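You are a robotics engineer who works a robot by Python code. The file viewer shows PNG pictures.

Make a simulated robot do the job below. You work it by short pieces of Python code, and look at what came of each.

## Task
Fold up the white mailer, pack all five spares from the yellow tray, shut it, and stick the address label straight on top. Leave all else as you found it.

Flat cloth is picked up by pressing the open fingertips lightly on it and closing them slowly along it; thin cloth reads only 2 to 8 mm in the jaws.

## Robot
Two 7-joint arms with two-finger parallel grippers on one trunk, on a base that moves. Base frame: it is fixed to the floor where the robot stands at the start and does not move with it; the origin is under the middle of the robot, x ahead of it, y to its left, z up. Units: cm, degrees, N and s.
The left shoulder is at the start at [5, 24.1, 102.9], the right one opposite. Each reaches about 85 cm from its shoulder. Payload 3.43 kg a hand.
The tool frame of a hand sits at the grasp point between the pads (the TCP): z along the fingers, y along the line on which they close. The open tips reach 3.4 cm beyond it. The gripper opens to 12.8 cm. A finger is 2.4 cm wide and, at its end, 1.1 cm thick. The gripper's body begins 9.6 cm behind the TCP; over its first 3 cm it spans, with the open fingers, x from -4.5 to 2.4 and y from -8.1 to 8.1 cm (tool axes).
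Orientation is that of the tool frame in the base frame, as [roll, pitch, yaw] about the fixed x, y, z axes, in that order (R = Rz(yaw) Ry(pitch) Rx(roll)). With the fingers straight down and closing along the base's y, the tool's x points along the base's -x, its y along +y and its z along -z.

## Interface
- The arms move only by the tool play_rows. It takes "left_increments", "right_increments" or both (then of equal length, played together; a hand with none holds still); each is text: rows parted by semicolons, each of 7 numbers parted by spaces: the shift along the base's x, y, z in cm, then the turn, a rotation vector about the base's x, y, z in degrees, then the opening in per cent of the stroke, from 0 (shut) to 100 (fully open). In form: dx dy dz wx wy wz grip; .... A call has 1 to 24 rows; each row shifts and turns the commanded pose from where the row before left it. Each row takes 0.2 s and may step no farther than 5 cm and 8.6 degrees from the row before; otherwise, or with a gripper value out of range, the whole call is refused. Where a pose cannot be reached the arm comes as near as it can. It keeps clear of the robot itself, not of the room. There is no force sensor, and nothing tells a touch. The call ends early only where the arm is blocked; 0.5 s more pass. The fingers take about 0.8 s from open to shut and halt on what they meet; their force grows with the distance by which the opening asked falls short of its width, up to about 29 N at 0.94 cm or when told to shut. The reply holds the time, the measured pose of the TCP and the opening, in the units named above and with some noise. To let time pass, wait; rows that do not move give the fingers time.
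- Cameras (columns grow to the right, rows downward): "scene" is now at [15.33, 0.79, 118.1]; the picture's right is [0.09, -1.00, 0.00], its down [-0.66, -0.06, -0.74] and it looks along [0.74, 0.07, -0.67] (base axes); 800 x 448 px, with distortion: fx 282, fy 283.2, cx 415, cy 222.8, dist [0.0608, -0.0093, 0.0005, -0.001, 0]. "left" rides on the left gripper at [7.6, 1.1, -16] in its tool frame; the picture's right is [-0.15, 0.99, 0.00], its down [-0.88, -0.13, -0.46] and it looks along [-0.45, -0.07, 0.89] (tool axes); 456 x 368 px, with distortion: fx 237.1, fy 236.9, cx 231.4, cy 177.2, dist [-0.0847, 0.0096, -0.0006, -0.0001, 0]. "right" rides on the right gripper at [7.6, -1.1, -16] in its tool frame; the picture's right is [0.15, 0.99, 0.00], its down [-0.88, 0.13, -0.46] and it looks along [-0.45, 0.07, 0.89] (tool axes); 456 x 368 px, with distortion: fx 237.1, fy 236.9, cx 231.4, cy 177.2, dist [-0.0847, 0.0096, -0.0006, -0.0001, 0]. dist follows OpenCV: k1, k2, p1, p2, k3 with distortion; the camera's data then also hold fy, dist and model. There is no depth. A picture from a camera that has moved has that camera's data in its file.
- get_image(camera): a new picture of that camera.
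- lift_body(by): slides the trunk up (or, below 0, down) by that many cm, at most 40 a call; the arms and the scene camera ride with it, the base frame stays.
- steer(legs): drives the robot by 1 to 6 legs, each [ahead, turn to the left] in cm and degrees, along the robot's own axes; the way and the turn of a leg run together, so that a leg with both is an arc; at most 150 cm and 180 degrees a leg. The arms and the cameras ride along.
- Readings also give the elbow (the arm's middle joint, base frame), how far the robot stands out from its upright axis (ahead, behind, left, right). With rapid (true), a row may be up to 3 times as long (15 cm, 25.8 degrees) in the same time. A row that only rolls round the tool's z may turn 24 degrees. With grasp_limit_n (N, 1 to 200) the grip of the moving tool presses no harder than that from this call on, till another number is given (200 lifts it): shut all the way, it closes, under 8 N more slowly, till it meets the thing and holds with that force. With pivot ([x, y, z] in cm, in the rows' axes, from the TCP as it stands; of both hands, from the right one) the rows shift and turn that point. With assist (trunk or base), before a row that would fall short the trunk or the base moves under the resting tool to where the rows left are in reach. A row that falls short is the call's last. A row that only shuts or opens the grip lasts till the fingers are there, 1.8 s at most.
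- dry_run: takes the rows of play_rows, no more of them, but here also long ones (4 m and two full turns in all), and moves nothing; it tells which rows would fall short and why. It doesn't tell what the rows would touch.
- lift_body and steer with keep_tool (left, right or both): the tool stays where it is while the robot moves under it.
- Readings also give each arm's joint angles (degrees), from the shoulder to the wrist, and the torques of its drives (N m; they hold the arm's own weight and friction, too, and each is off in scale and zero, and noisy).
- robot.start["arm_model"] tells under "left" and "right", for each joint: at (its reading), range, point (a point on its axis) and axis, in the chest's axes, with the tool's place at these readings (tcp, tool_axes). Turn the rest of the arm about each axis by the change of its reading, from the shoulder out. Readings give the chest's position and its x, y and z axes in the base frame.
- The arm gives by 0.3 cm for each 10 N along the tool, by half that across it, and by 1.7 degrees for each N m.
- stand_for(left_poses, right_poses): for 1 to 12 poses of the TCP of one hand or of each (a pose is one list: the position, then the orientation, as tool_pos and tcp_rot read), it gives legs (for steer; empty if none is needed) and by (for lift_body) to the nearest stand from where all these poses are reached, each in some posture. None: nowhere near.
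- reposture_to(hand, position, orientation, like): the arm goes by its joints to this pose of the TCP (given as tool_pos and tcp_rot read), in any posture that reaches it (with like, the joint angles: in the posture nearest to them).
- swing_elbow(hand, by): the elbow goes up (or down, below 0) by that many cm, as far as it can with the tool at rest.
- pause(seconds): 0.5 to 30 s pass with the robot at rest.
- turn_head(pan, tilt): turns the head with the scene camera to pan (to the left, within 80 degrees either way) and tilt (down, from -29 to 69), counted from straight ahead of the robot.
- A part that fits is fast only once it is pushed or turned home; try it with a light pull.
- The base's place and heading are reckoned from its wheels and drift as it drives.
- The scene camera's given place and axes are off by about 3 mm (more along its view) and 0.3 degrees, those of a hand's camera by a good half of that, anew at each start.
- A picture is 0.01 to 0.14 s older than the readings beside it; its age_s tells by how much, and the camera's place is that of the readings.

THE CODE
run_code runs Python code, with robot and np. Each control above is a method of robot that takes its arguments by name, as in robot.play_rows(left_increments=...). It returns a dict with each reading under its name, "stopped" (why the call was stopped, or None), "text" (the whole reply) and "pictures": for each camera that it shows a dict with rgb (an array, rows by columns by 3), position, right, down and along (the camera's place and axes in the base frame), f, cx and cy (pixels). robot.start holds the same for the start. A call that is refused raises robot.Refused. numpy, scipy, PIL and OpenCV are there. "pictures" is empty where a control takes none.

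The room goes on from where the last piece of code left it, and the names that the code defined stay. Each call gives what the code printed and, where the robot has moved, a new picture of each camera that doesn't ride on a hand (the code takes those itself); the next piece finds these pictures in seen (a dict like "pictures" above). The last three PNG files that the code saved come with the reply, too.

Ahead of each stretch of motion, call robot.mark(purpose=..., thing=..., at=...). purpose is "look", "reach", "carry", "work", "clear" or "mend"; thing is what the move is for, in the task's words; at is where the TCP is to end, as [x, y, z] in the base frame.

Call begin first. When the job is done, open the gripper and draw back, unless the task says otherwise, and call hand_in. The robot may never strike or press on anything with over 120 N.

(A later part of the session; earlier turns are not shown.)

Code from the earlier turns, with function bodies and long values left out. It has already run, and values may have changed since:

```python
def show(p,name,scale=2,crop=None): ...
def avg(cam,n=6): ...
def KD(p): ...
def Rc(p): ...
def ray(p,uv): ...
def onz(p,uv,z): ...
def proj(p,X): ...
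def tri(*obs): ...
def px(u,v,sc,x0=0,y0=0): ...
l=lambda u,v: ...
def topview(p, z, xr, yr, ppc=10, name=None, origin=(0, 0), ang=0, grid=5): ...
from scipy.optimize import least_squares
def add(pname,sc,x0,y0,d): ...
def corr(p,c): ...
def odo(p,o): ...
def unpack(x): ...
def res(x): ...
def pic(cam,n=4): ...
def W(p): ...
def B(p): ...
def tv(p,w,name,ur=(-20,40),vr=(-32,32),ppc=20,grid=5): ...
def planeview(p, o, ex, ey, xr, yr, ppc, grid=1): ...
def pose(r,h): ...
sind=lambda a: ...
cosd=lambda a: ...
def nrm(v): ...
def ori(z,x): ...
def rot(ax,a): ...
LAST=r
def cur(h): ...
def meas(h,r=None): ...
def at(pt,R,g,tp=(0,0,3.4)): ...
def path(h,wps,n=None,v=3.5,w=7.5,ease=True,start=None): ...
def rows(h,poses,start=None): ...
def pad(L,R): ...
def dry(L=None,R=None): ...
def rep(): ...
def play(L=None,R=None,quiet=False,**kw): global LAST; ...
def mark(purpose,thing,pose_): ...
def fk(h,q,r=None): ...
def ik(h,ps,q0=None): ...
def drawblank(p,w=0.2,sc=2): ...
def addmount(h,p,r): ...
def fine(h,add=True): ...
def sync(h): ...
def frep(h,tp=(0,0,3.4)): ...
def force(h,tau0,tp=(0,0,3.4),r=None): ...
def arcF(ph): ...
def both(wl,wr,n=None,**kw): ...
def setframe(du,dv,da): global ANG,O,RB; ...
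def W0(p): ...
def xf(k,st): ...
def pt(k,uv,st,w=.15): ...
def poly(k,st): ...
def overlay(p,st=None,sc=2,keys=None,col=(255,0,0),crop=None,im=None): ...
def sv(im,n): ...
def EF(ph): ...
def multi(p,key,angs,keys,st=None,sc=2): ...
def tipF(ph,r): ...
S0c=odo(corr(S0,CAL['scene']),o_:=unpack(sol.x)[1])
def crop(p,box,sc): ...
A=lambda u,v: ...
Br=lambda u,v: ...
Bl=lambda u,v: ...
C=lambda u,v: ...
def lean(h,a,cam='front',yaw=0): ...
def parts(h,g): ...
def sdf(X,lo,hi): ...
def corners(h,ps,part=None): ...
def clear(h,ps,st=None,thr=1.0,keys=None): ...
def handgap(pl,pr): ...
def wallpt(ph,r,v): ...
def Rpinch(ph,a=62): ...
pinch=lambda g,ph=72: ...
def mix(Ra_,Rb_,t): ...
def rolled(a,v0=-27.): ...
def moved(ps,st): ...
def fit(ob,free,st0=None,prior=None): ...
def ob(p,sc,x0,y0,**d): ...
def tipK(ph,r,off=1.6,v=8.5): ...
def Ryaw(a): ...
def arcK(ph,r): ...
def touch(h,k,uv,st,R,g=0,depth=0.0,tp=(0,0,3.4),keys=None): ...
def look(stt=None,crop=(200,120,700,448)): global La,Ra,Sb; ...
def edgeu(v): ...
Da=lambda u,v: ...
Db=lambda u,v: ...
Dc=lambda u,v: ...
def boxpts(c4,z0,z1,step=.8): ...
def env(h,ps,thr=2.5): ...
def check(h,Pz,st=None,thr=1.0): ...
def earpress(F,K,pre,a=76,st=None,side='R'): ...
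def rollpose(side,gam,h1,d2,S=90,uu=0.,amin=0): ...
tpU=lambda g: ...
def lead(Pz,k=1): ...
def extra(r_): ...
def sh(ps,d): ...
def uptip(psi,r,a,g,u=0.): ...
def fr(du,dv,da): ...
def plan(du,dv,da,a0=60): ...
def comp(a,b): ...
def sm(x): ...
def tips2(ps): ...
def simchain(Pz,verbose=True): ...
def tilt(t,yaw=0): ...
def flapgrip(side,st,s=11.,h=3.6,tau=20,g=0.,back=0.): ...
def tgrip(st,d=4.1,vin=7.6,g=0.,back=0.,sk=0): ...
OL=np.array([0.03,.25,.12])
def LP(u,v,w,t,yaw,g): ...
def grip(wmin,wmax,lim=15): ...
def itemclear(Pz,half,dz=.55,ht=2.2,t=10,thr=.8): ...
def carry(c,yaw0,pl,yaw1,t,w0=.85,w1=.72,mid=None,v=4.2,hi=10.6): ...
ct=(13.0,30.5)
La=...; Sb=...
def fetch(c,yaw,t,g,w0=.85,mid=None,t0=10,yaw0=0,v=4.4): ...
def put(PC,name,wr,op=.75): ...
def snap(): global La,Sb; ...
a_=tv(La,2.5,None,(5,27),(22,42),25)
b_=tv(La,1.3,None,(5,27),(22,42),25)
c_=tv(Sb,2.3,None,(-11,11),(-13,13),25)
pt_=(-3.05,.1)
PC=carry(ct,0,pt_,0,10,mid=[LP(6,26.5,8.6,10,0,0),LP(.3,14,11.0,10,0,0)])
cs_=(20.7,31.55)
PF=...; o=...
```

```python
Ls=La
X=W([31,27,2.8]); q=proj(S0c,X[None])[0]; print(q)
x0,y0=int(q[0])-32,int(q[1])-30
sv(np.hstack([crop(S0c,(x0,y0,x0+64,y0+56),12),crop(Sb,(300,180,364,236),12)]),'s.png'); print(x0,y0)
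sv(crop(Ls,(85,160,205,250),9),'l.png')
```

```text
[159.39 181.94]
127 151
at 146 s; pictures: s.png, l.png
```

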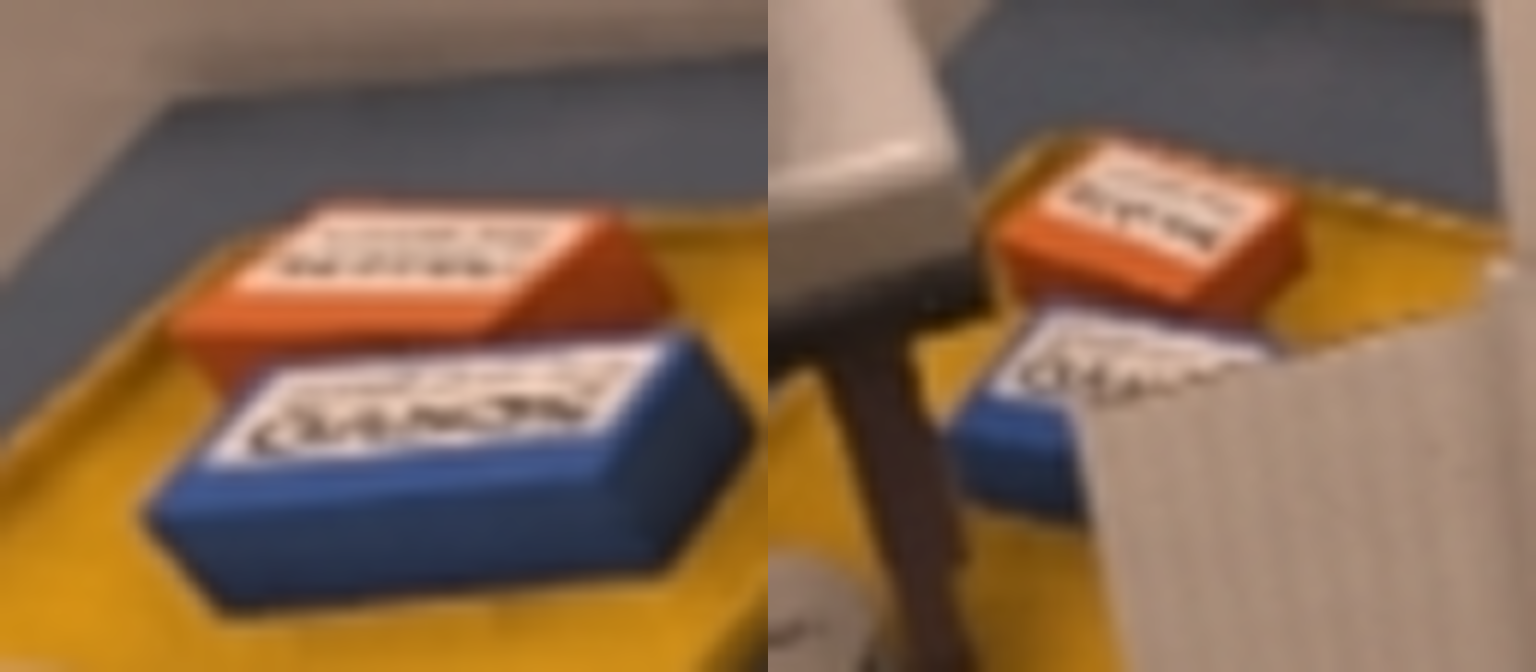

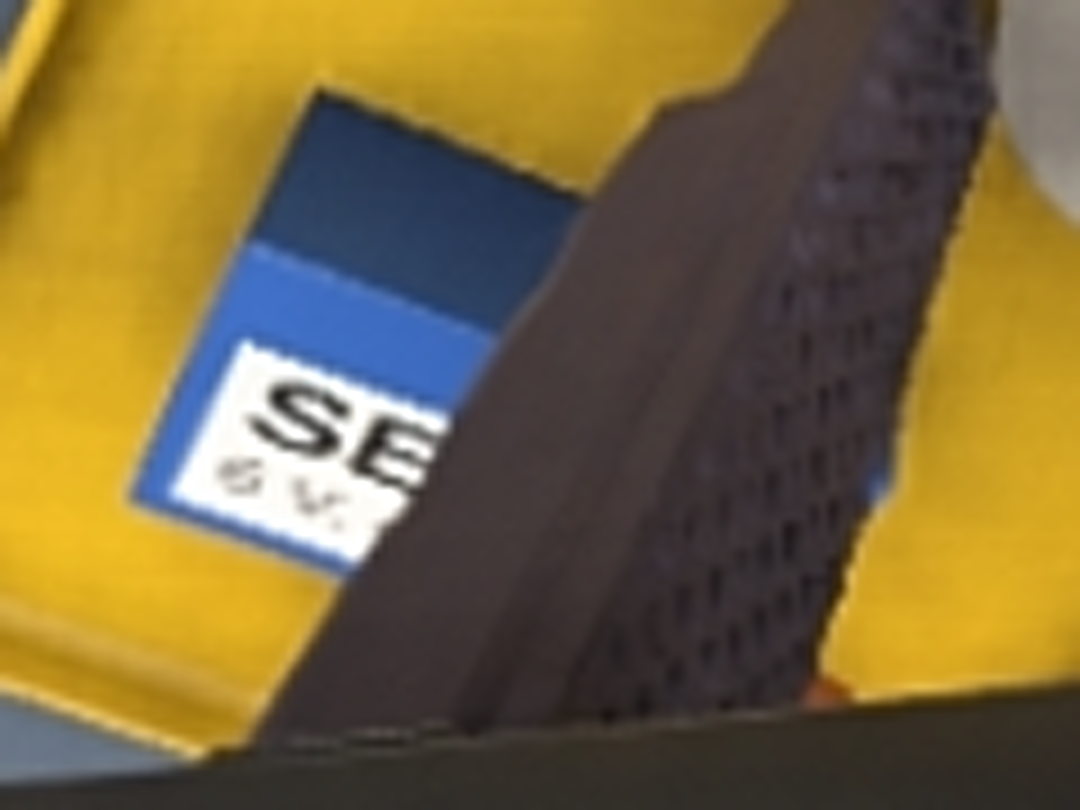

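```python
def fitbox(obs,x0_,wb=.35):
    def cor(x,k):
        u,v,a,du,dv,h=x; s=np.array([(-1 if k[0]=='F' else 1)*du/2,(1 if k[1]=='L' else -1)*dv/2,0])
        return rot((0,0,1),a)@s+[u,v,wb if k.endswith('b') else h]
    def f(x):
        out=[]
        for p,uv,k,wt in obs:
            X=W(cor(x,k)); out+=list((proj(p,X[None])[0]-uv)*wt)
        return out
    s_=least_squares(f,x0_); print('u v yaw du dv top',s_.x.round(2),'res px',np.round(np.hypot(s_.fun[::2],s_.fun[1::2]),1)); return s_.x
A0=lambda u,v:px(u,v,12,127,151); A1=lambda u,v:px(u-768,v,12,300,180); A2=lambda u,v:px(u,v,9,85,160)
BLU=fitbox([(S0c,A0(140,515),'FL',.5),(S0c,A0(600,475),'FR',.5),(S0c,A0(692,330),'BR',.5),(S0c,A0(252,366),'BL',.5),(S0c,A0(222,615),'FLb',.5),(S0c,A0(662,572),'FRb',.5),(S0c,A0(757,430),'BRb',.5),
 (Sb,A1(942,432),'FL',1),(Sb,A1(1042,297),'BL',1),(Sb,A1(960,500),'FLb',1),(Ls,A2(247,242),'FR',1),(Ls,A2(130,498),'BR',1),(Ls,A2(318,88),'FRb',1),(Ls,A2(890,487),'FL',1)],[29,26,-8,4,6.4,3])
ORA=fitbox([(S0c,A0(168,330),'FL',.5),(S0c,A0(488,332),'FR',.5),(S0c,A0(615,205),'BR',.5),(S0c,A0(320,200),'BL',.5),(S0c,A0(675,300),'BRb',.5),
 (Sb,A1(995,235),'FL',1),(Sb,A1(1185,302),'FR',1),(Sb,A1(1296,192),'BR',1),(Sb,A1(1110,132),'BL',1),(Sb,A1(1308,262),'BRb',1),(Sb,A1(1012,300),'FLb',.5),(Ls,A2(822,675),'FLb',0.0)],[35,28,-18,4.5,5.6,3])
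sv(tv(Ls,1.3,None,(15,42),(15,42),25),'l.png')
```

```text
u v yaw du dv top [29.22 26.16 -9.74  4.63  6.92  2.64] res px [0.3 0.2 0.6 0.8 0.5 0.6 0.6 0.3 0.7 0.8 0.1 0.2 0.2 0.4]
u v yaw du dv top [ 35.95  28.1  -19.19   4.39   5.46   2.45] res px [0.1 0.2 0.3 0.4 0.3 0.2 0.6 0.1 0.3 0.2 0.2 0. ]
at 146 s; pictures: l.png
```

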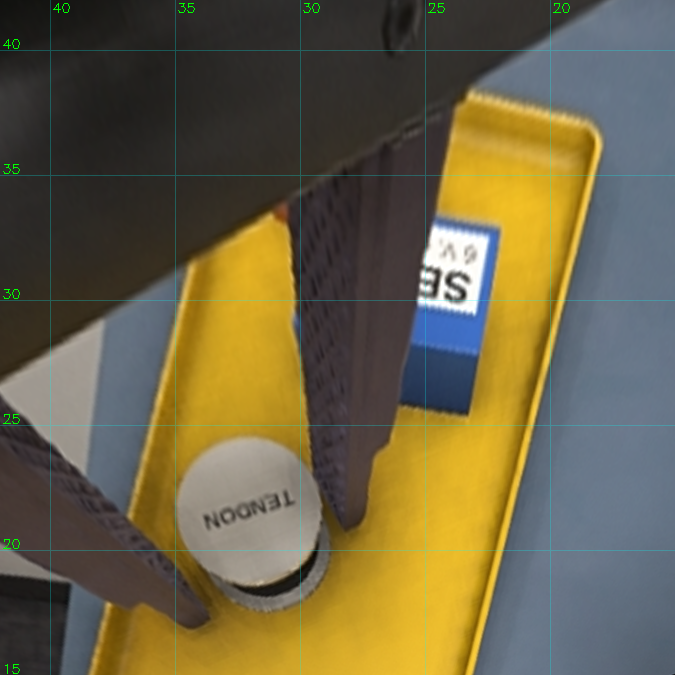

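```python
from scipy.optimize import differential_evolution as DE
def rect(c,a,x0,x1,y0,y1):
    ca,sa=np.cos(np.radians(a)),np.sin(np.radians(a)); Q=np.array([(x0,y0),(x1,y0),(x1,y1),(x0,y1)])
    return Q@np.array([[ca,sa],[-sa,ca]])+c
def pp(Pa,Pb):
    best=-1e9
    for X,Y in((Pa,Pb),(Pb,Pa)):
        e=np.roll(X,-1,0)-X; n=np.c_[e[:,1],-e[:,0]]/np.hypot(*e.T)[:,None]
        best=max(best,((Y@n.T).min(0)-(X*n).sum(1)).max())
    return best
def pc(Pa,c,r):
    e=np.roll(Pa,-1,0)-Pa; t=np.clip(((c-Pa)*e).sum(1)/(e*e).sum(1),0,1); d=np.hypot(*(Pa+t[:,None]*e-c).T).min()
    ins=(e[:,0]*(c-Pa)[:,1]-e[:,1]*(c-Pa)[:,0]>0).all(); return (-d if ins else d)-r
def fing(c,a,wd,t,top,th):
    f0=-(top-.8)*np.tan(np.radians(t))-1.2/cosd(t); f1=1.2*cosd(t)
    return [rect(c,a,f0,f1,wd/2,wd/2+th),rect(c,a,f0,f1,-wd/2-th,-wd/2)]
def wl(Pa,s=10.85,f=7.52,b=7.52): return min(s-np.abs(Pa[:,1]).max(),Pa[:,0].min()+f,b-Pa[:,0].max())
BRp=rect((-1.5,-6.25),0,-4.45,4.45,-2.05,2.05); TIN=np.array([-3.05,.15])
def score(x,order,det=False,tb=22,to=33):
    sp=x[:2]; cl_={}
    cl_['sp']=min(np.hypot(*(sp-TIN))-5.35,pc(BRp,sp,2.7),9.6-abs(sp[1])-2.7,sp[0]-2.7+6.4,7.52-sp[0]-2.7)
    cl_['spf']=min(min(min(pc(f,TIN,2.65),pp(f,BRp)) for f in fing(sp,x[2],5.4,15,2.5,1.4)),min(wl(f,10.95,8.1) for f in fing(sp,x[2],5.4,15,7.6,1.95)))
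    it=dict(b=(x[3:5],x[5],4.63,6.92,tb),o=(x[6:8],x[8],4.4,5.46,to)); done=[BRp]
    for k in order:
        c,a,du,dv,t=it[k]; Q=rect(c,a,-du/2,du/2,-dv/2,dv/2)
        cl_[k]=min([wl(Q,9.6,6.4),pc(Q,TIN,2.65),pc(Q,sp,2.7)]+[pp(Q,d) for d in done])
        cl_[k+'f']=min(min([pc(f,TIN,2.65),pc(f,sp,2.7)]+[pp(f,d) for d in done]) for f in fing(c,a,dv,t,2.6,1.35))
        cl_[k+'w']=min(wl(f,10.95,8.1) for f in fing(c,a,dv,t,7.6,1.9))
        done.append(Q)
    if det: return {k:round(float(v),2) for k,v in cl_.items()}
    return -min(cl_.values())+.0005*(abs(x[5])+abs(x[8])+abs(x[2]-30))
import time
for order in('bo','ob'):
    for seed in(0,1):
        t0=time.time()
        s_=DE(score,[(-4,5),(-3,7),(-20,70),(-4,5.3),(-6,7),(-40,40),(-4,5.3),(-7,7),(-40,40)],args=(order,),popsize=7,maxiter=140,seed=seed,polish=False,tol=1e-4)
        print(order,s_.x.round(1),score(s_.x,order,True),round(time.time()-t0))
```

```text
bo [ 5.   5.  19.1  5.3 -2.5 -0.3  0.3  6.5  0. ] {'sp': -0.18, 'spf': -0.1, 'b': -0.11, 'bf': -0.1, 'bw': 1.08, 'o': -0.21, 'of': -0.22, 'ow': -0.22} 38
bo [ 3.5  4.6 30.   5.2 -4.1  0.  -2.4  6.6  0. ] {'sp': 1.37, 'spf': 0.74, 'b': -0.04, 'bf': 0.26, 'bw': 1.18, 'o': 0.27, 'of': -0.28, 'ow': -0.28} 29
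ob [ 4.8  6.2 19.5 -0.4  5.  34.3  4.5 -2.1 21. ] {'sp': -0.02, 'spf': -0.03, 'o': -0.03, 'of': 0.07, 'ow': 0.45, 'b': -0.02, 'bf': 0.41, 'bw': 0.86} 37
ob [ 5.   5.9 19.3  5.2 -1.6  0.4  0.3  6.5  0. ] {'sp': -0.18, 'spf': -0.11, 'o': -0.22, 'of': -0.22, 'ow': -0.22, 'b': -0.08, 'bf': -0.06, 'bw': 1.2} 39
at 146 s; pictures: none, as the robot has not moved
```

```python
ps_=(-1.6,5.95)
print(score(np.array([*ps_,33,4.9,5.1,0,5.2,-2.7,0]),'bo',True))
PC=carry(cs_,33,ps_,33,15,mid=[LP(13,30.5,7.6,15,33,0),LP(4.2,25,10.4,15,33,0),LP(-.3,15,11.,15,33,0)])
check('left',PC,None,1.0); itemclear(PC,(2.4,2.4),t=15); o=dry(PC); print(len(PC))
cbl=np.array([29.22,26.16])+.35*np.array([cosd(-9.7),sind(-9.7)])
if 'short' not in o['text']:
    put(PC,'spool of tendon (spare)',(4.9,5.7))
    La=pic('left',3); Lsp=La; sv(crop(La,(0,0,456,368),2),'r.png')
    PF=fetch(cbl,-9.7,24,8.4,w0=1.0,t0=15,yaw0=33,mid=[LP(0.5,17,10.8,16,24,7),LP(8,28,10.3,19,10,8),LP(21,28,8.2,23,-5,8.4)])
    check('left',PF,None,2.); o=dry(PF); print(len(PF))
    snap()
```

```text
{'sp': 0.63, 'spf': 0.03, 'b': 0.3, 'bf': 2.48, 'bw': 0.49, 'o': 0.05, 'of': -0.35, 'ow': 1.31}
left 13 {'f+:base': 0.38, 'f-:base': 0.39, 'tiplow': 0.53}
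every row is in reach
14
width 5.28
left pt [-1.6  6.3  0.7] err [-0.03  0.1  -0.14] roterr [ 0.35  0.07 -0.14] w 5.28 tau [10.71, -0.22, 5.98, 0.69, -0.26, 0.1]
left 0 {'f+:eFL': 1.25, 'f+:SL': 1.39, 'f+:PL': 0.9, 'f+:IL': 0.75}
left 1 {'f+:eFL': 1.09, 'f+:SL': 1.22, 'f+:PL': 0.56, 'f+:IL': 0.58}
left 2 {'f+:PL': 1.83, 'f+:IL': 1.95}
left 15 {'tiplow': 0.63}
every row is in reach
16
at 152 s; pictures: scene, r.png, l.png, s.png
```

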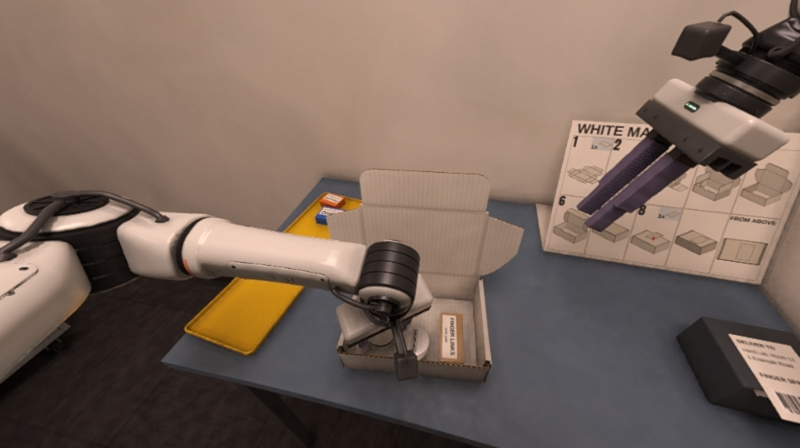

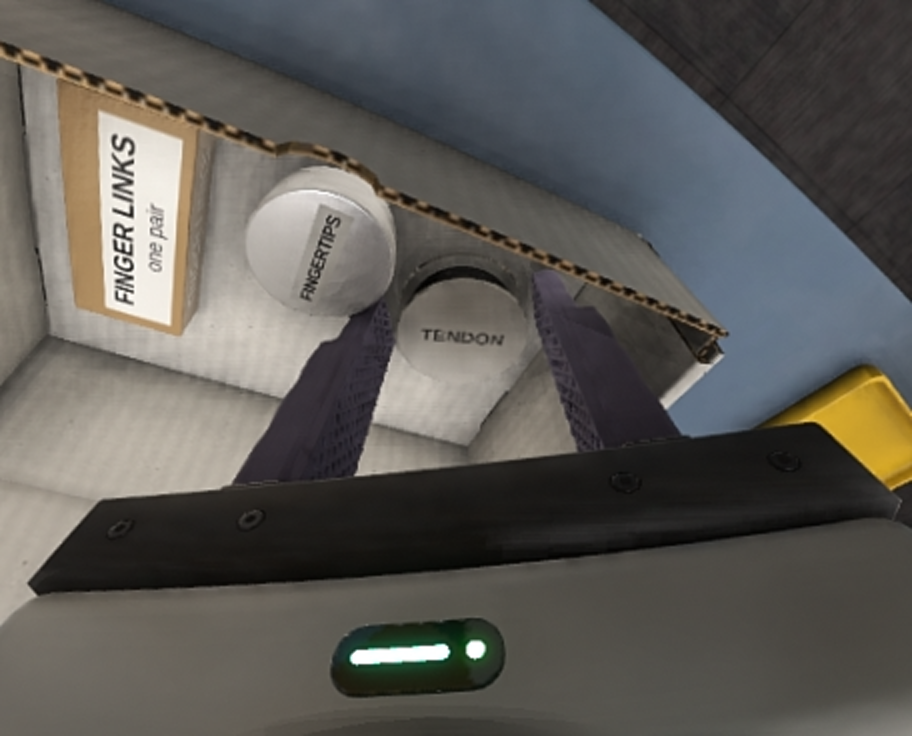

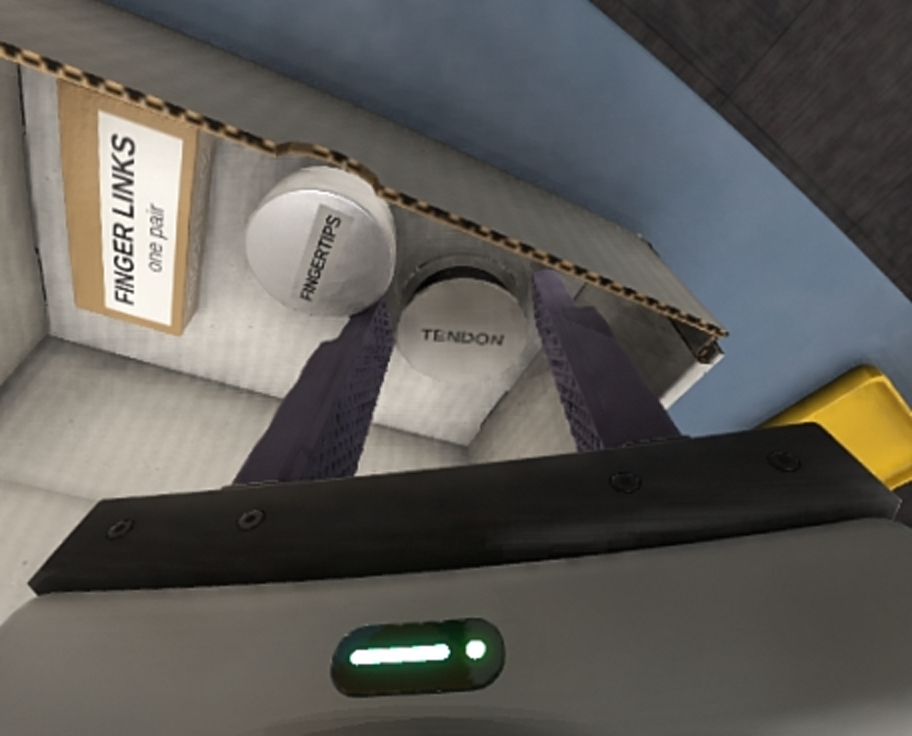

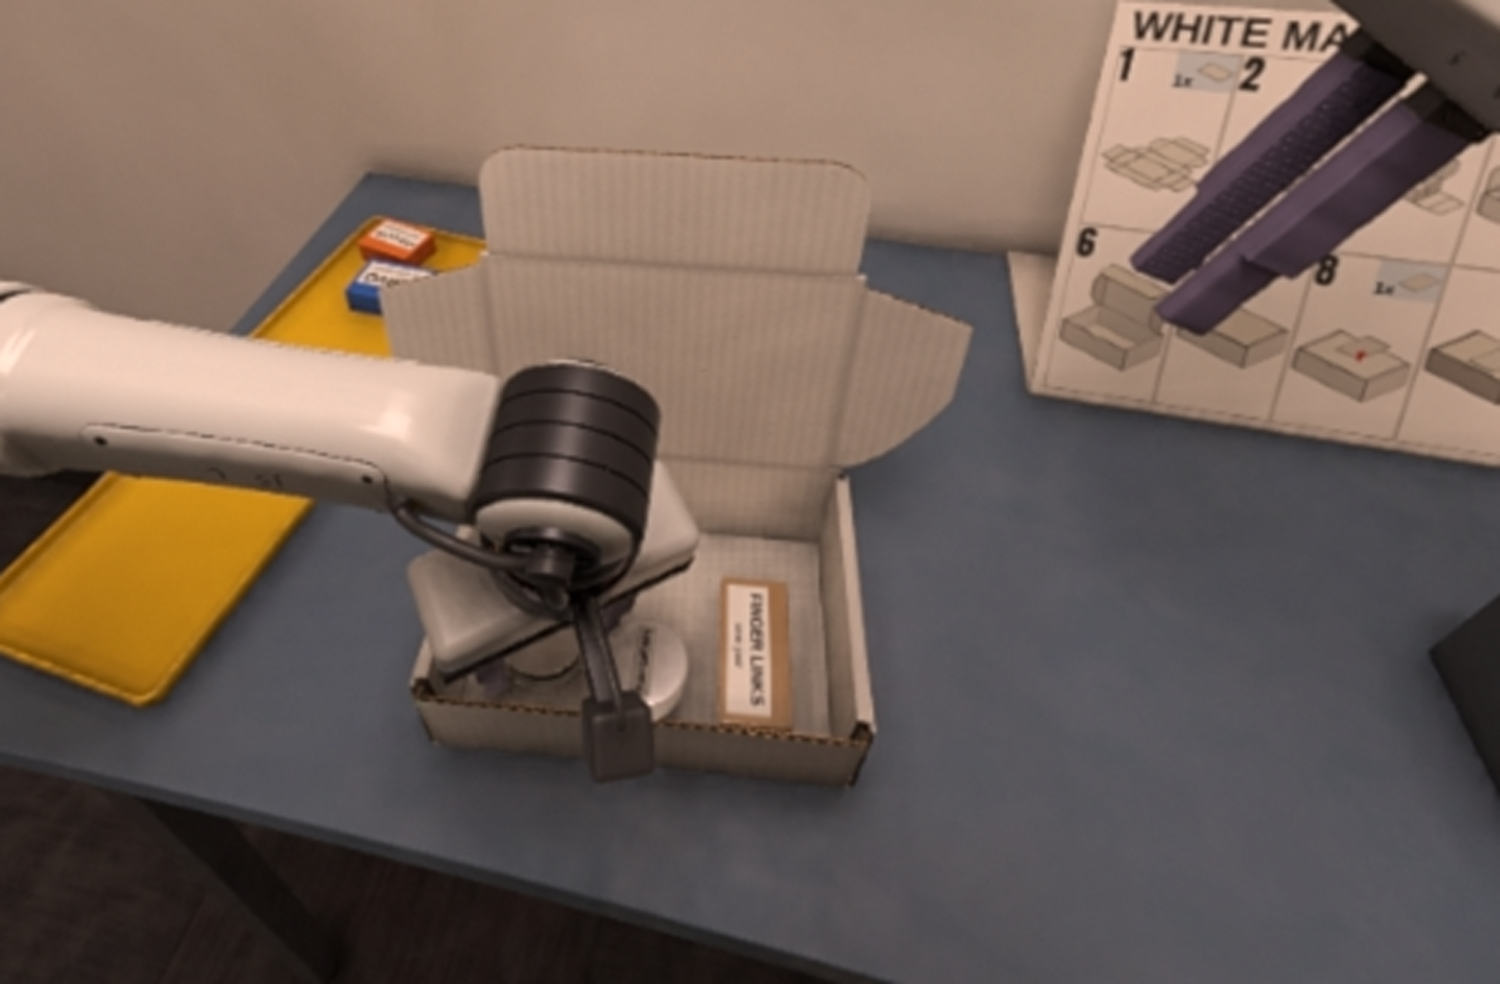

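```python
for nm,q,w_ in[('brBR',(77,306),2.33),('brBL',(183,335),2.33),('brBLb',(196,312),.28),('flBR',(48,335),.28),('flBL',(469,447),.28)]:
    print(nm,B(onz(Lsp,px(*q,2),78+w_)).round(2))
def fetch(c,yaw,t,g,w0=.85,mid=None,t0=10,yaw0=0,v=4.4,du=(0,0),dv=0.):
    p,R,g0=cur('left'); tp=p+R@[0,0,3.4]-OL
    wps=[LP(tp[0]+du[0],tp[1]+dv,4.8,t0,yaw0,g0),LP(tp[0]+du[1],tp[1]+dv,9.0,t0,yaw0,g0)]+mid+[LP(c[0]-.8,c[1],w0+4.2,t,yaw,g),LP(*c,w0,t,yaw,g)]
    return path('left',wps,v=v)
PF=fetch(cbl,-9.7,24,8.4,w0=1.1,t0=15,yaw0=33,dv=-.2,mid=[LP(0.5,17,11.,16,24,7),LP(8,28,10.3,19,10,8),LP(21,28,8.2,23,-5,8.4)])
check('left',PF,None,2.); o=dry(PF); print(len(PF))
if 'short' not in o['text']:
    mark('reach','blue servo box (spare)',PF[-1]); play(PF,quiet=True); frep('left'); snap()
    sv(np.hstack([tv(La,2.55,None,(22,42),(17,37),28),tv(La,1.3,None,(22,42),(17,37),28)]),'r.png')
```

```text
brBR [ 2.8  -8.21  2.33]
brBL [ 2.69 -4.1   2.33]
brBLb [ 3.16 -4.29  0.28]
flBR [  7.38 -10.93   0.28]
flBL [ 7.37 11.19  0.28]
left 0 {'f+:eFL': 1.39, 'f+:SL': 1.52, 'f+:PL': 1.04, 'f+:IL': 0.87}
left 1 {'f+:eFL': 1.44, 'f+:SL': 1.6, 'f+:PL': 1.01, 'f+:IL': 0.95}
left 16 {'tiplow': 0.73}
every row is in reach
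17
left pt [29.38 26.06  1.31] err [-0.22 -0.29  0.09] roterr [ 0.51 -0.35 -0.31] w 8.44 tau [16.2, 1.03, 4.79, 0.51, -0.3, -0.48]
at 156 s; pictures: scene, l.png, s.png, r.png
```

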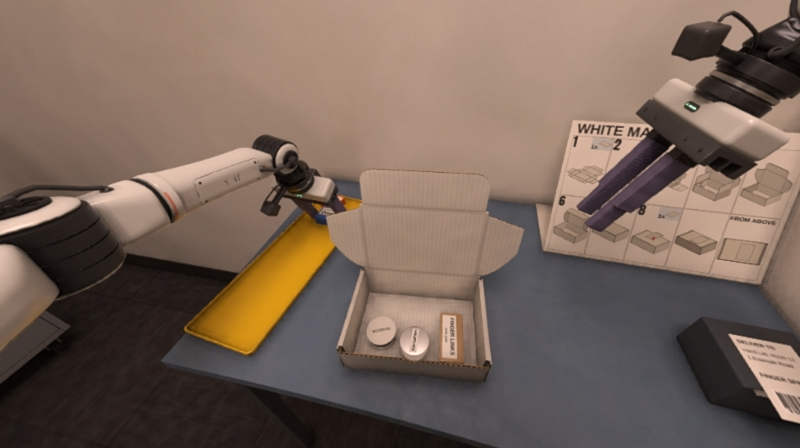

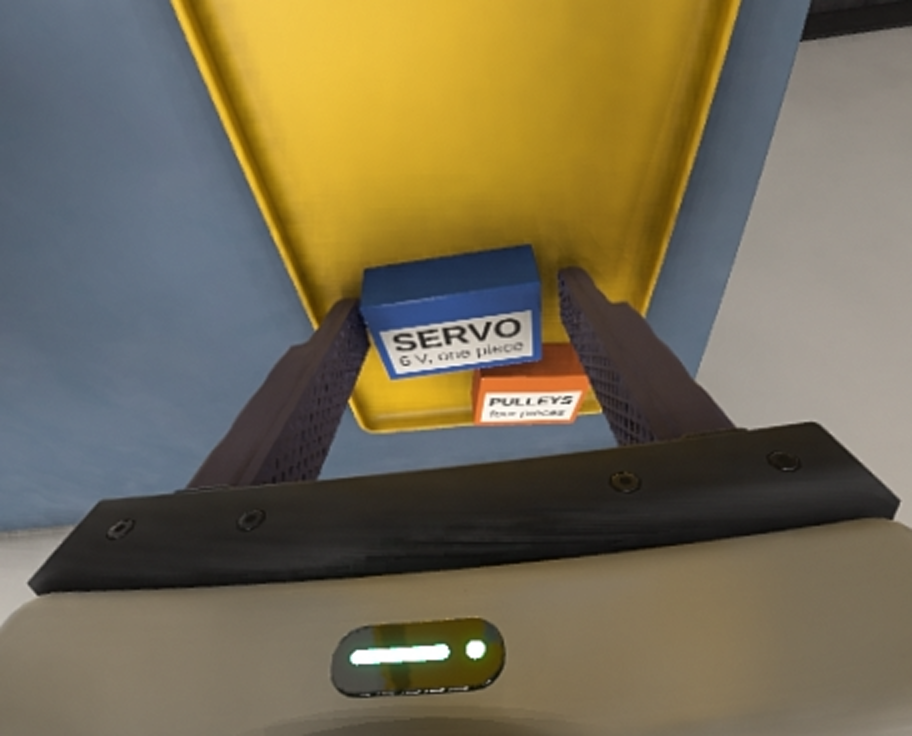

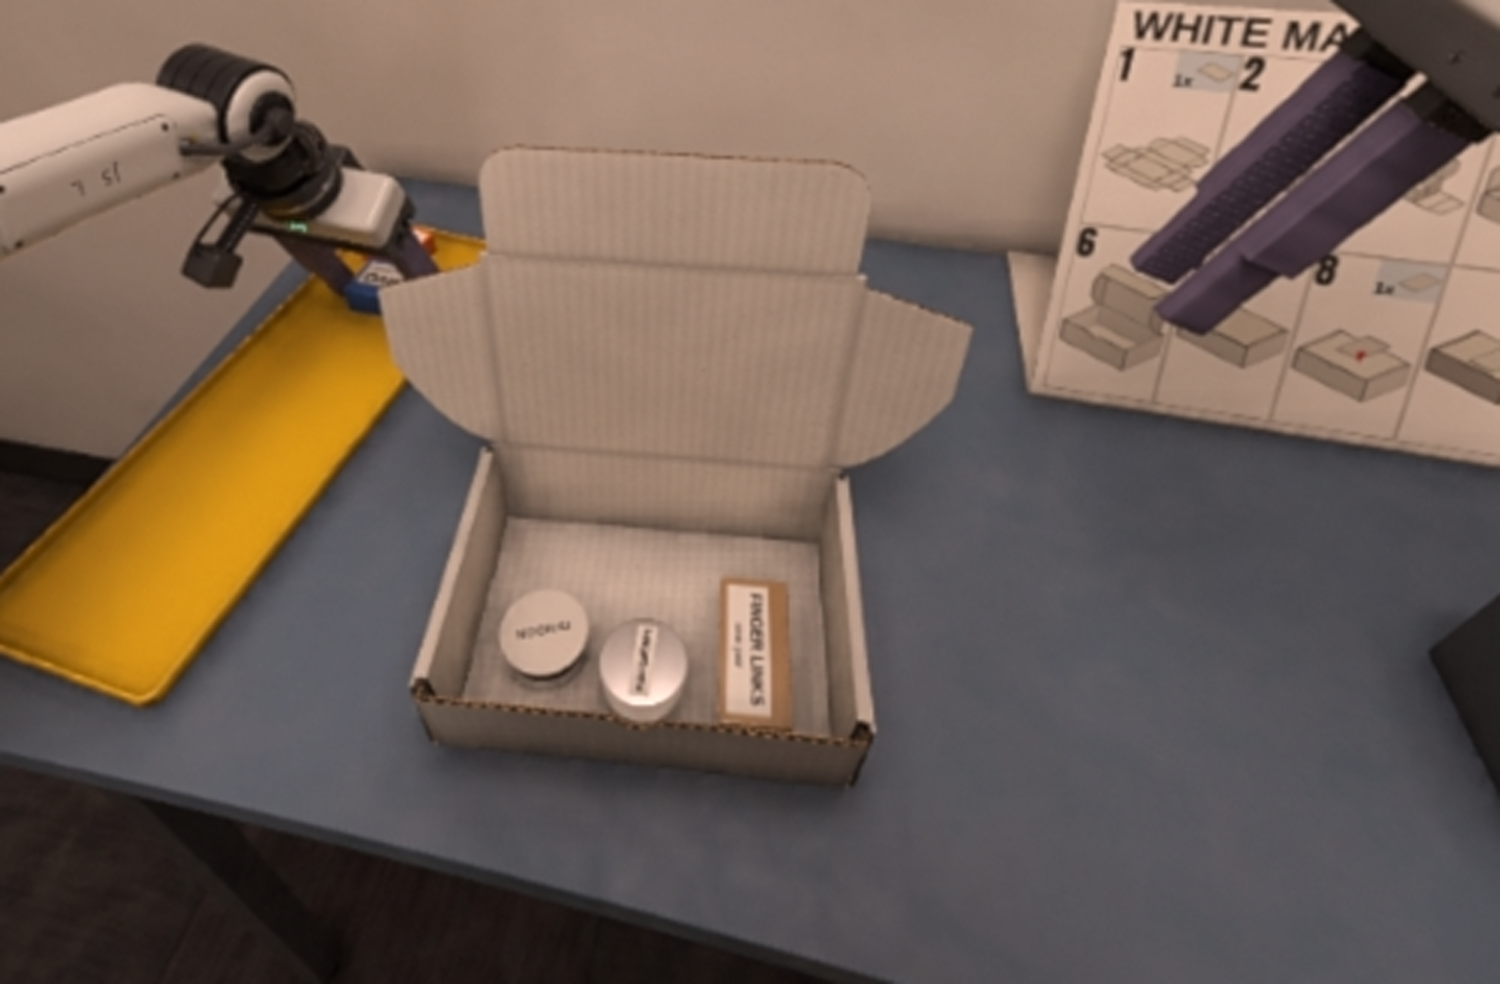

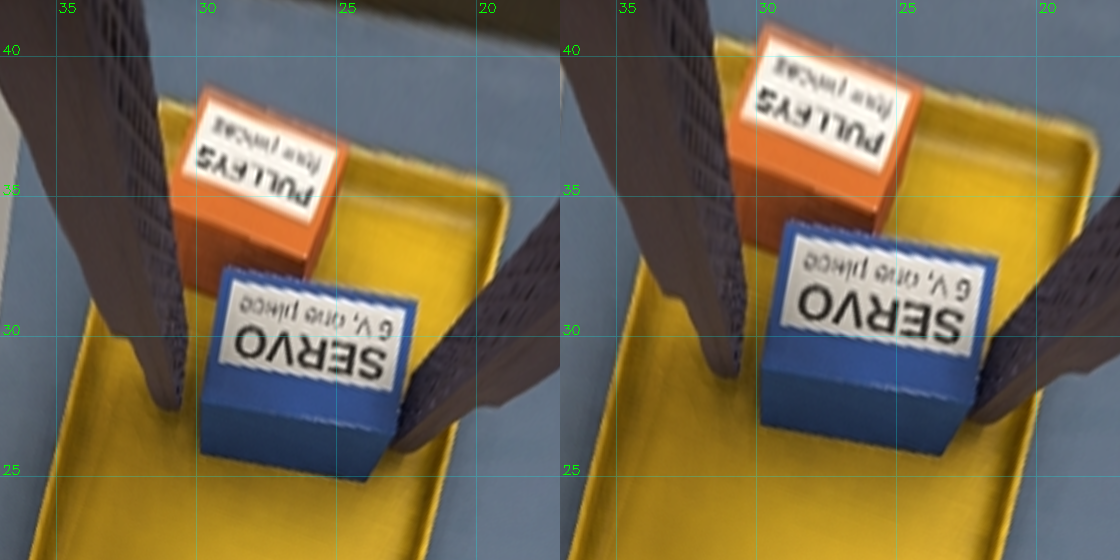

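```python
Lbl=pic('left',8)
sv(crop(Lbl,(170,110,310,220),9),'l.png')
```

```text
at 156 s; pictures: l.png
```

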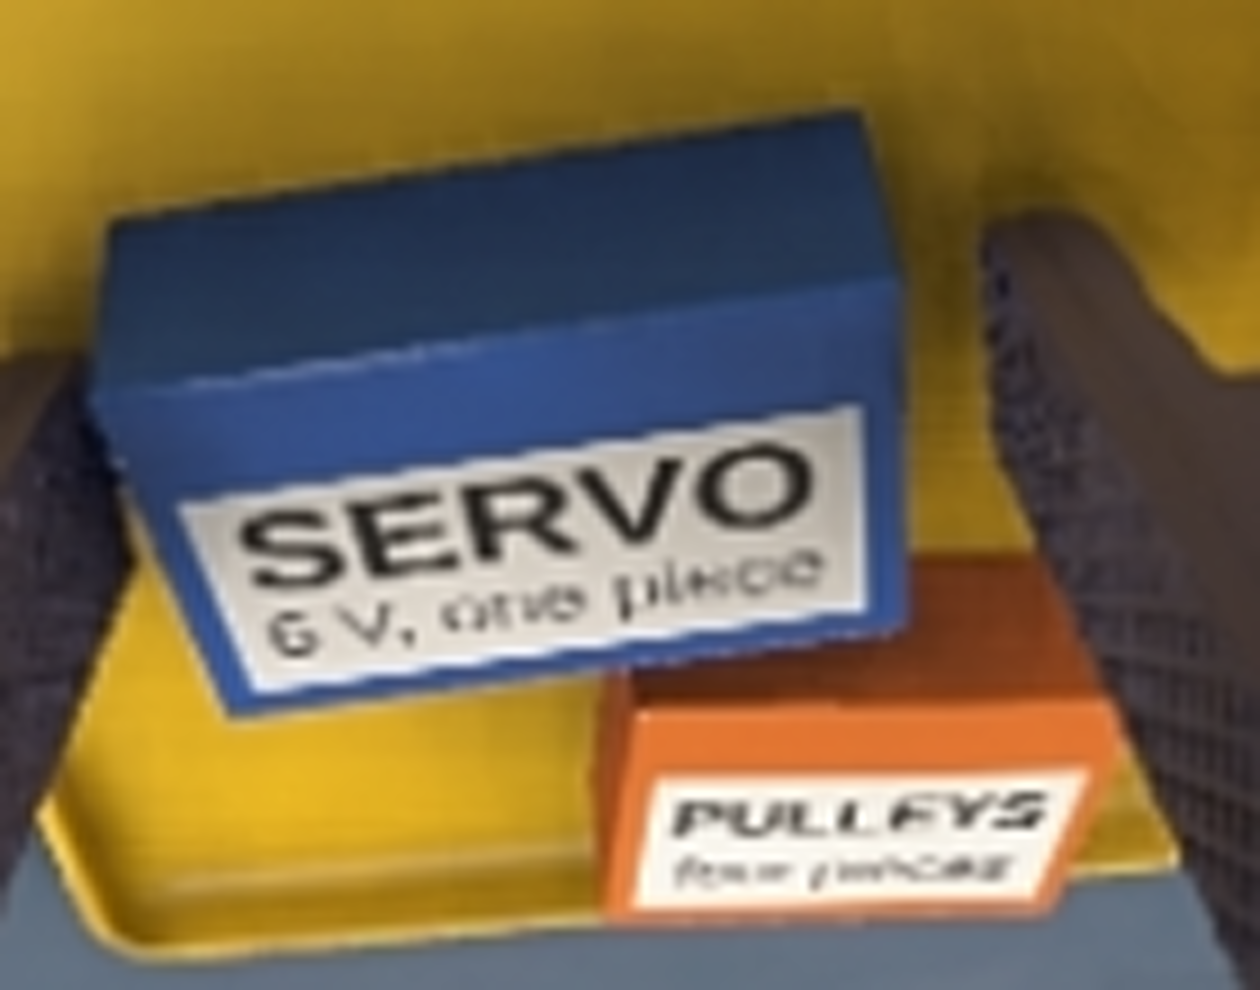

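```python
A3=lambda u,v:px(u,v,9,170,110)
Ssp=Sb
o0=[(S0c,A0(140,515),'FL',.3),(S0c,A0(600,475),'FR',.3),(S0c,A0(692,330),'BR',.3),(S0c,A0(252,366),'BL',.3),(S0c,A0(222,615),'FLb',.3),(S0c,A0(662,572),'FRb',.3)]
BLU=fitbox(o0+[(Ls,A2(247,242),'FR',1),(Ls,A2(130,498),'BR',1),(Ls,A2(318,88),'FRb',1),(Lbl,A3(88,398),'FR',1),(Lbl,A3(903,275),'FL',1),(Lbl,A3(908,627),'BL',1),(Lbl,A3(228,720),'BR',1),(Lbl,A3(110,222),'FRb',1),(Lbl,A3(862,108),'FLb',1)],BLU)
o1=[(S0c,A0(168,330),'FL',.3),(S0c,A0(488,332),'FR',.3),(S0c,A0(615,205),'BR',.3),(S0c,A0(320,200),'BL',.3),(S0c,A0(675,300),'BRb',.3)]
ORA=fitbox(o1+[(Lbl,A3(634,709),'FR',1),(Lbl,A3(608,924),'BR',1),(Lbl,A3(1052,916),'BL',1),(Lbl,A3(1130,698),'FL',.3),(Lbl,A3(588,760),'BRb',.4)],ORA)
for q in[(915,553),(1040,553)]: print(B(onz(Lbl,A3(*q),78.35)).round(2))
```

```text
u v yaw du dv top [ 29.29  26.07 -10.07   4.7    6.92   2.68] res px [0.1 0.1 0.4 0.6 0.3 0.4 1.1 1.5 0.7 1.2 0.4 0.5 1.  1.  0.4]
u v yaw du dv top [ 35.49  27.93 -20.35   4.38   5.47   2.75] res px [0.2 0.4 0.1 0.1 0.4 0.2 0.4 0.6 0.5 0.2]
[34.05 29.23  0.35]
[34.6  30.6   0.35]
at 156 s; pictures: none, as the robot has not moved
```

```python
pbl=(4.85,5.3)
wps=[LP(cbl[0]-.6,cbl[1]+.1,4.0,24,-9.7,0),LP(20,27.5,8.,24,-7,0),LP(8,27,10.6,24,-3,0),LP(3.2,19,11.2,24,0,0),LP(3.5,8,10.6,24,0,0),LP(4.3,5.3,7.4,24,0,0),LP(4.75,5.3,3.6,24,0,0),LP(*pbl,1.15,24,0,0)]
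PC=path('left',wps,v=4.3)
check('left',[(p,R,6.92) for p,R,_ in PC],None,1.5); itemclear(PC,(2.35,3.46),dz=.96,ht=2.33,t=24,thr=1.5); o=dry(PC); print(len(PC))
cor_=np.array([35.85,28.05])+.55*np.array([cosd(-20),sind(-20)])
if 'short' not in o['text']:
    put(PC,'blue servo box (spare)',(6.5,7.2),op=.7)
    La=pic('left',4); Lbp=La; sv(crop(La,(0,0,456,368),2),'r.png')
    for t_ in(30,33,36):
        PF=fetch(cor_,-20,t_,6.7,w0=1.3,t0=24,yaw0=0,dv=-.2,du=(-.4,-1),mid=[LP(3.5,17,11.,25,-2,7),LP(10,28,10.3,27,-7,6.7),LP(26,29.5,8.2,t_-1,-16,6.7)])
        o=dry(PF); print(t_,len(PF))
    check('left',PF,None,2.)
    snap()
```

```text
left 12 {'f+:eKL': 1.41, 'f+:PL': 0.89, 'f+:IL': 0.92}
left 13 {'f+:eKL': 0.89, 'f+:SL': 1.01, 'f+:PL': 0.34, 'f+:IL': 0.37}
left 14 {'f+:base': 0.64, 'f-:base': 0.64, 'f+:eKL': 0.86, 'f+:SL': 1.01, 'f+:PL': 0.34, 'f+:IL': 0.37, 'tiplow': 0.78}
item 13 {'K': 0.78}
item 14 {'K': 0.5}
every row is in reach
15
width 6.98
left pt [4.84 5.41 1.15] err [-0.04 -0.14 -0.12] roterr [ 0.43 -0.01 -0.26] w 6.97 tau [11.84, -0.9, 6.21, 1.24, -0.6, 0.02]
left hand would fall short: row 14, 15, 16, 17 (row 14: joint 7 at its end (1 is at the shoulder); short by 0.8 cm and 0.0 degrees; no clear posture reaches the last pose from here; it does with the base 10.0 cm ahead and 0.0 to the left; it does with the tool turned by [21.0, -19.0, 10.0] degrees about the base axes; with assist the robot looks for a place from which the rows are in reach)
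30 18
left hand would fall short: row 15, 16, 17 (row 15: joint 7 at its end (1 is at the shoulder); short by 4.5 cm and 2.0 degrees; the last pose is in reach with the trunk moved by -10.0 cm; with assist the robot looks for a place from which the rows are in reach)
33 18
left hand would fall short: row 15, 16, 17 (row 15: joint 7 at its end (1 is at the shoulder); short by 3.7 cm and 1.0 degrees; the last pose is in reach with the trunk moved by -5.0 cm; with assist the robot looks for a place from which the rows are in reach)
36 18
left 0 {'f+:eKL': 0.63, 'f+:SL': 0.77, 'f+:PL': 0.09, 'f+:IL': 0.13}
left 1 {'f+:eKL': 1.23, 'f+:SL': 1.38, 'f+:PL': 0.71, 'f+:IL': 0.74}
left 2 {'f+:SL': 1.83, 'f+:PL': 1.43, 'f+:IL': 1.56}
left 17 {'tiplow': 0.71}
at 161 s; pictures: scene, r.png, l.png, s.png
```

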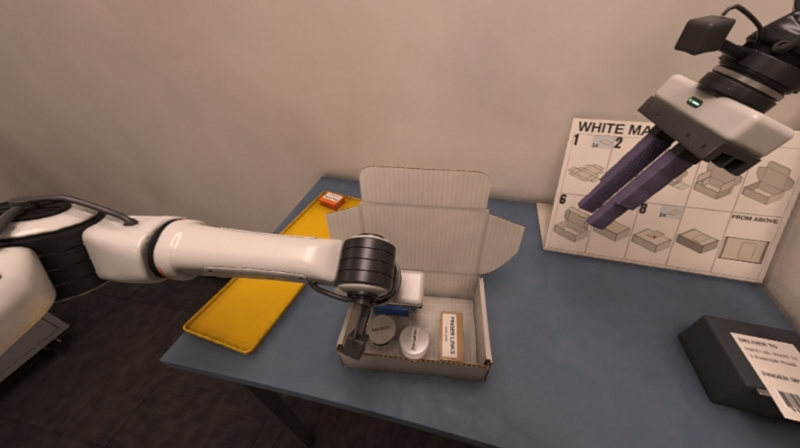

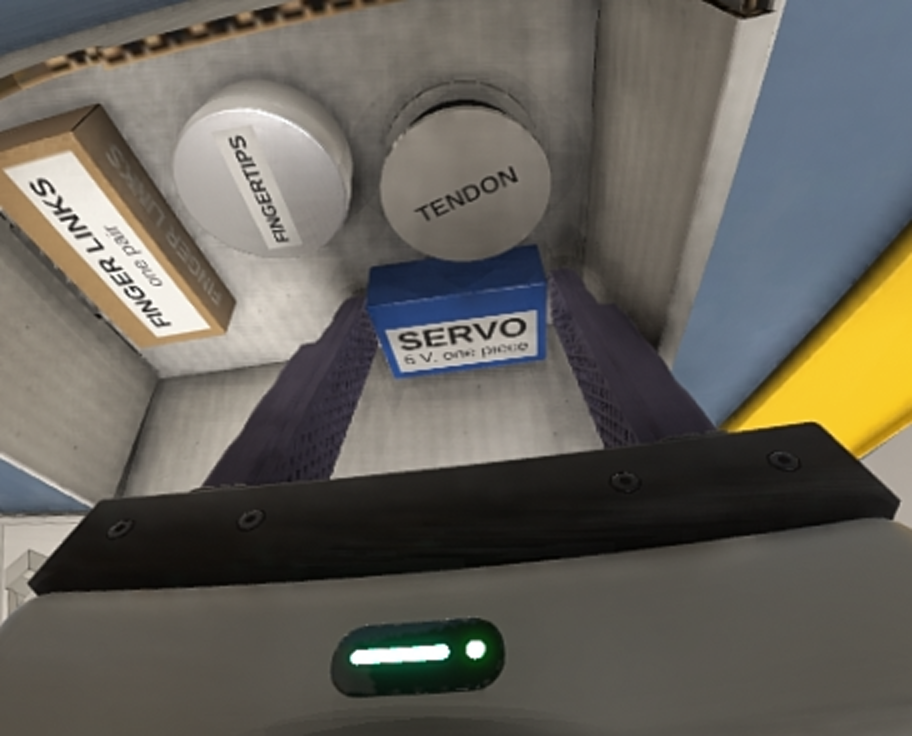

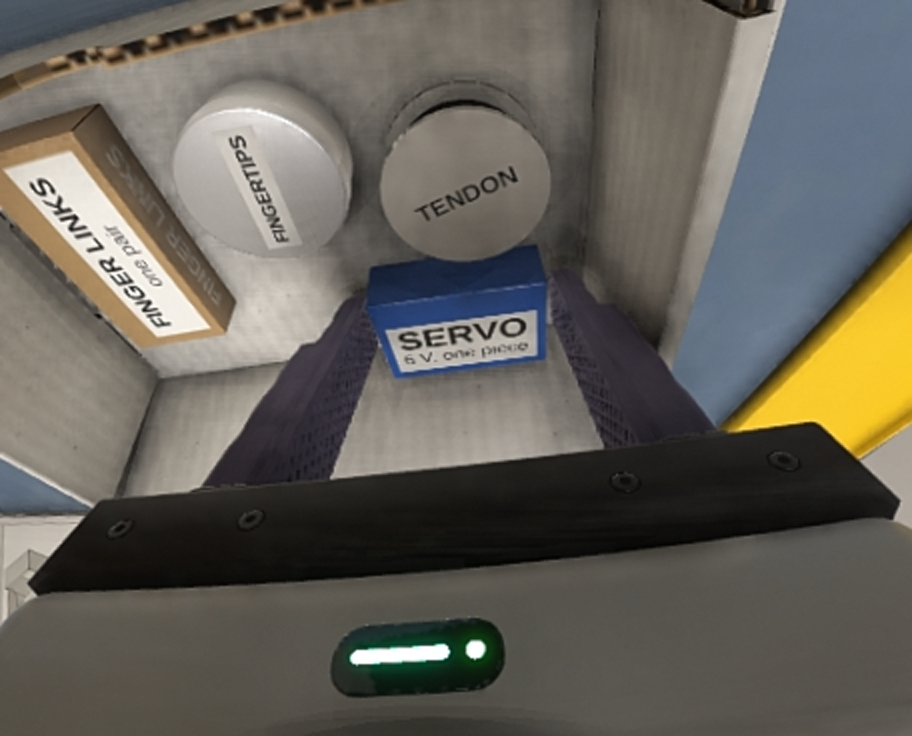

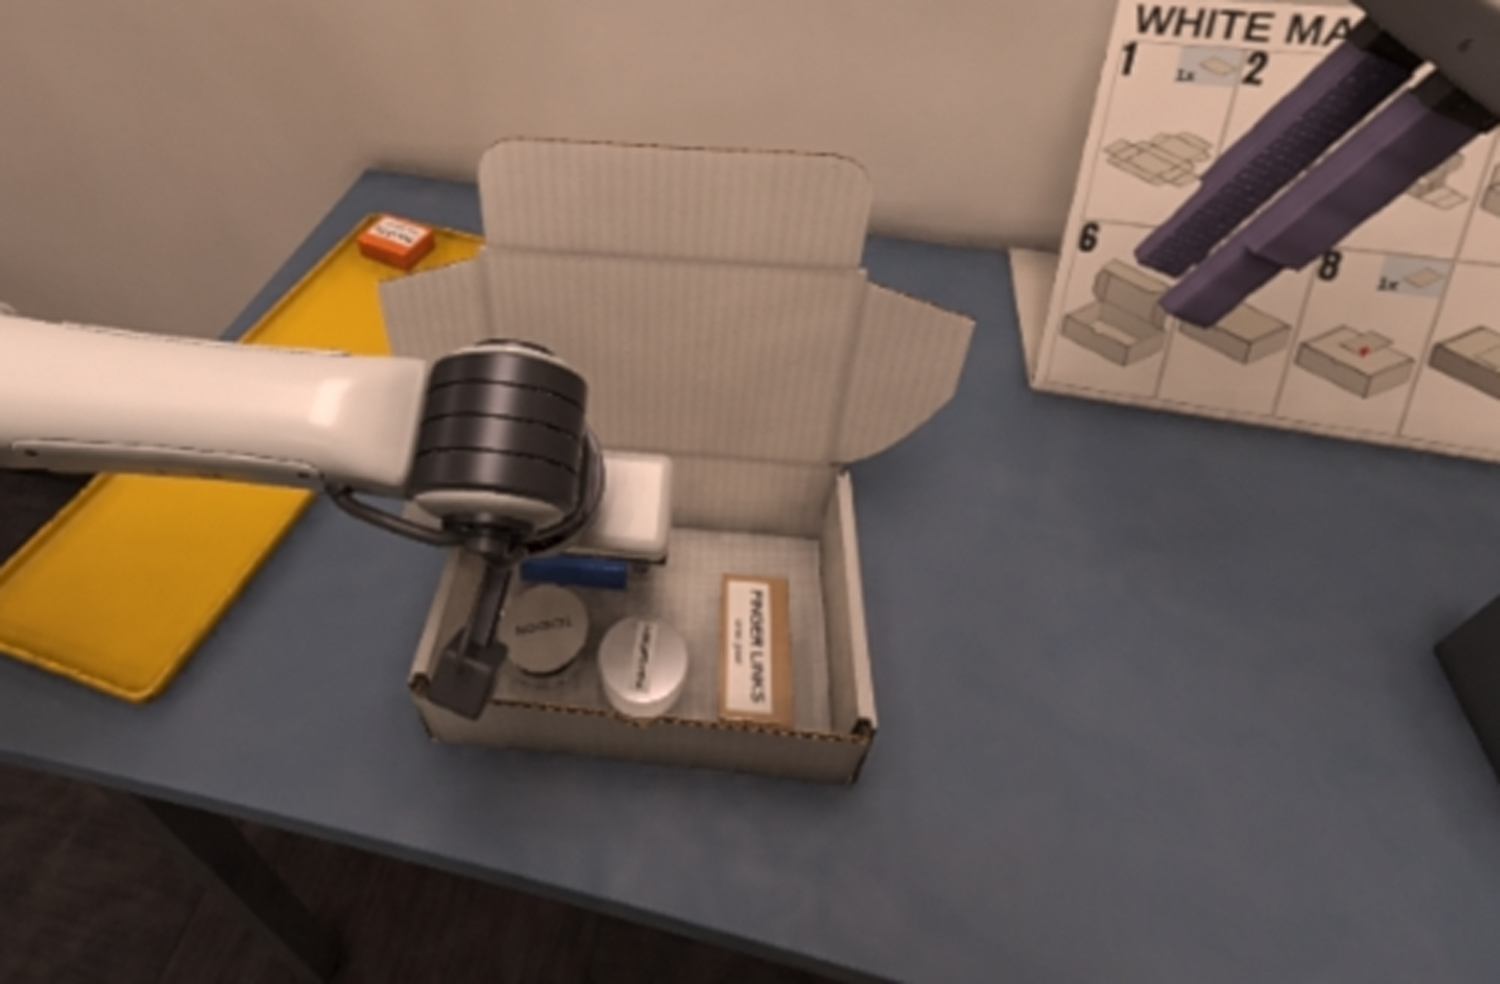

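```python
for nm,q,w_ in[('brBR',(139,349),2.33),('brBL',(226,334),2.33),('brBLb',(236,304),.28),('flBR',(159,379),.28),('fl',(290,362),.28),('blFRb',(370,268),.28),('blFR',(368,306),2.6),('blBR',(394,378),2.6),('blBL',(546,359),2.6)]:
    print(nm,B(onz(Lbp,px(*q,2),78+w_)).round(2))
for yw in(-20,-14,-8):
  for t_ in(36,40,45):
    PF=fetch(cor_,yw,t_,6.7,w0=1.3,t0=24,yaw0=0,dv=-.2,du=(-.4,-1),mid=[LP(3.5,17,11.,26,-2,7),LP(10,28,10.3,t_-8,yw*.3,6.7),LP(26,29.5,8.2,t_-1,yw*.8,6.7)])
    o=robot.dry_run(left_increments='; '.join(rows('left',PF))); print(yw,t_,o['text'][:140])
```

```text
brBR [ 2.99 -8.14  2.33]
brBL [ 2.91 -4.    2.33]
brBLb [ 3.16 -4.22  0.28]
flBR [  7.4  -10.98   0.28]
fl [ 7.53 -3.57  0.28]
blFRb [2.37 2.17 0.28]
blFR [2.31 2.27 2.6 ]
blBR [6.99 2.09 2.6 ]
blBL [7.11 9.06 2.6 ]
-20 36 left hand would fall short: row 15, 16, 17 (row 15: joint 7 at its end (1 is at the shoulder); short by 3.7 cm and 1.0 degrees; the last pos
-20 40 left hand would fall short: row 15, 16, 17 (row 15: joint 7 at its end (1 is at the shoulder); short by 2.6 cm and 1.0 degrees; another post
-20 45 left hand would fall short: row 15, 16, 17 (row 15: joint 7 at its end (1 is at the shoulder); short by 1.4 cm and 1.0 degrees; another post
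-14 36 left hand would fall short: row 16, 17, 18 (row 16: joint 7 at its end (1 is at the shoulder); short by 3.4 cm and 1.0 degrees; another post
-14 40 left hand would fall short: row 16, 17, 18 (row 16: joint 7 at its end (1 is at the shoulder); short by 1.5 cm and 1.0 degrees; another post
-14 45 left hand would fall short: row 16, 17, 18 (row 16: joint 7 at its end (1 is at the shoulder); short by 0.5 cm and 0.0 degrees; another post
-8 36 left hand would fall short: row 17, 18 (row 17: joint 7 at its end (1 is at the shoulder); short by 2.2 cm and 0.0 degrees; another posture 
-8 40 left hand would fall short: row 18 (row 18: joint 7 at its end (1 is at the shoulder); short by 1.8 cm and 0.0 degrees; another posture of t
-8 45 every row is in reach
at 161 s; pictures: scene
```

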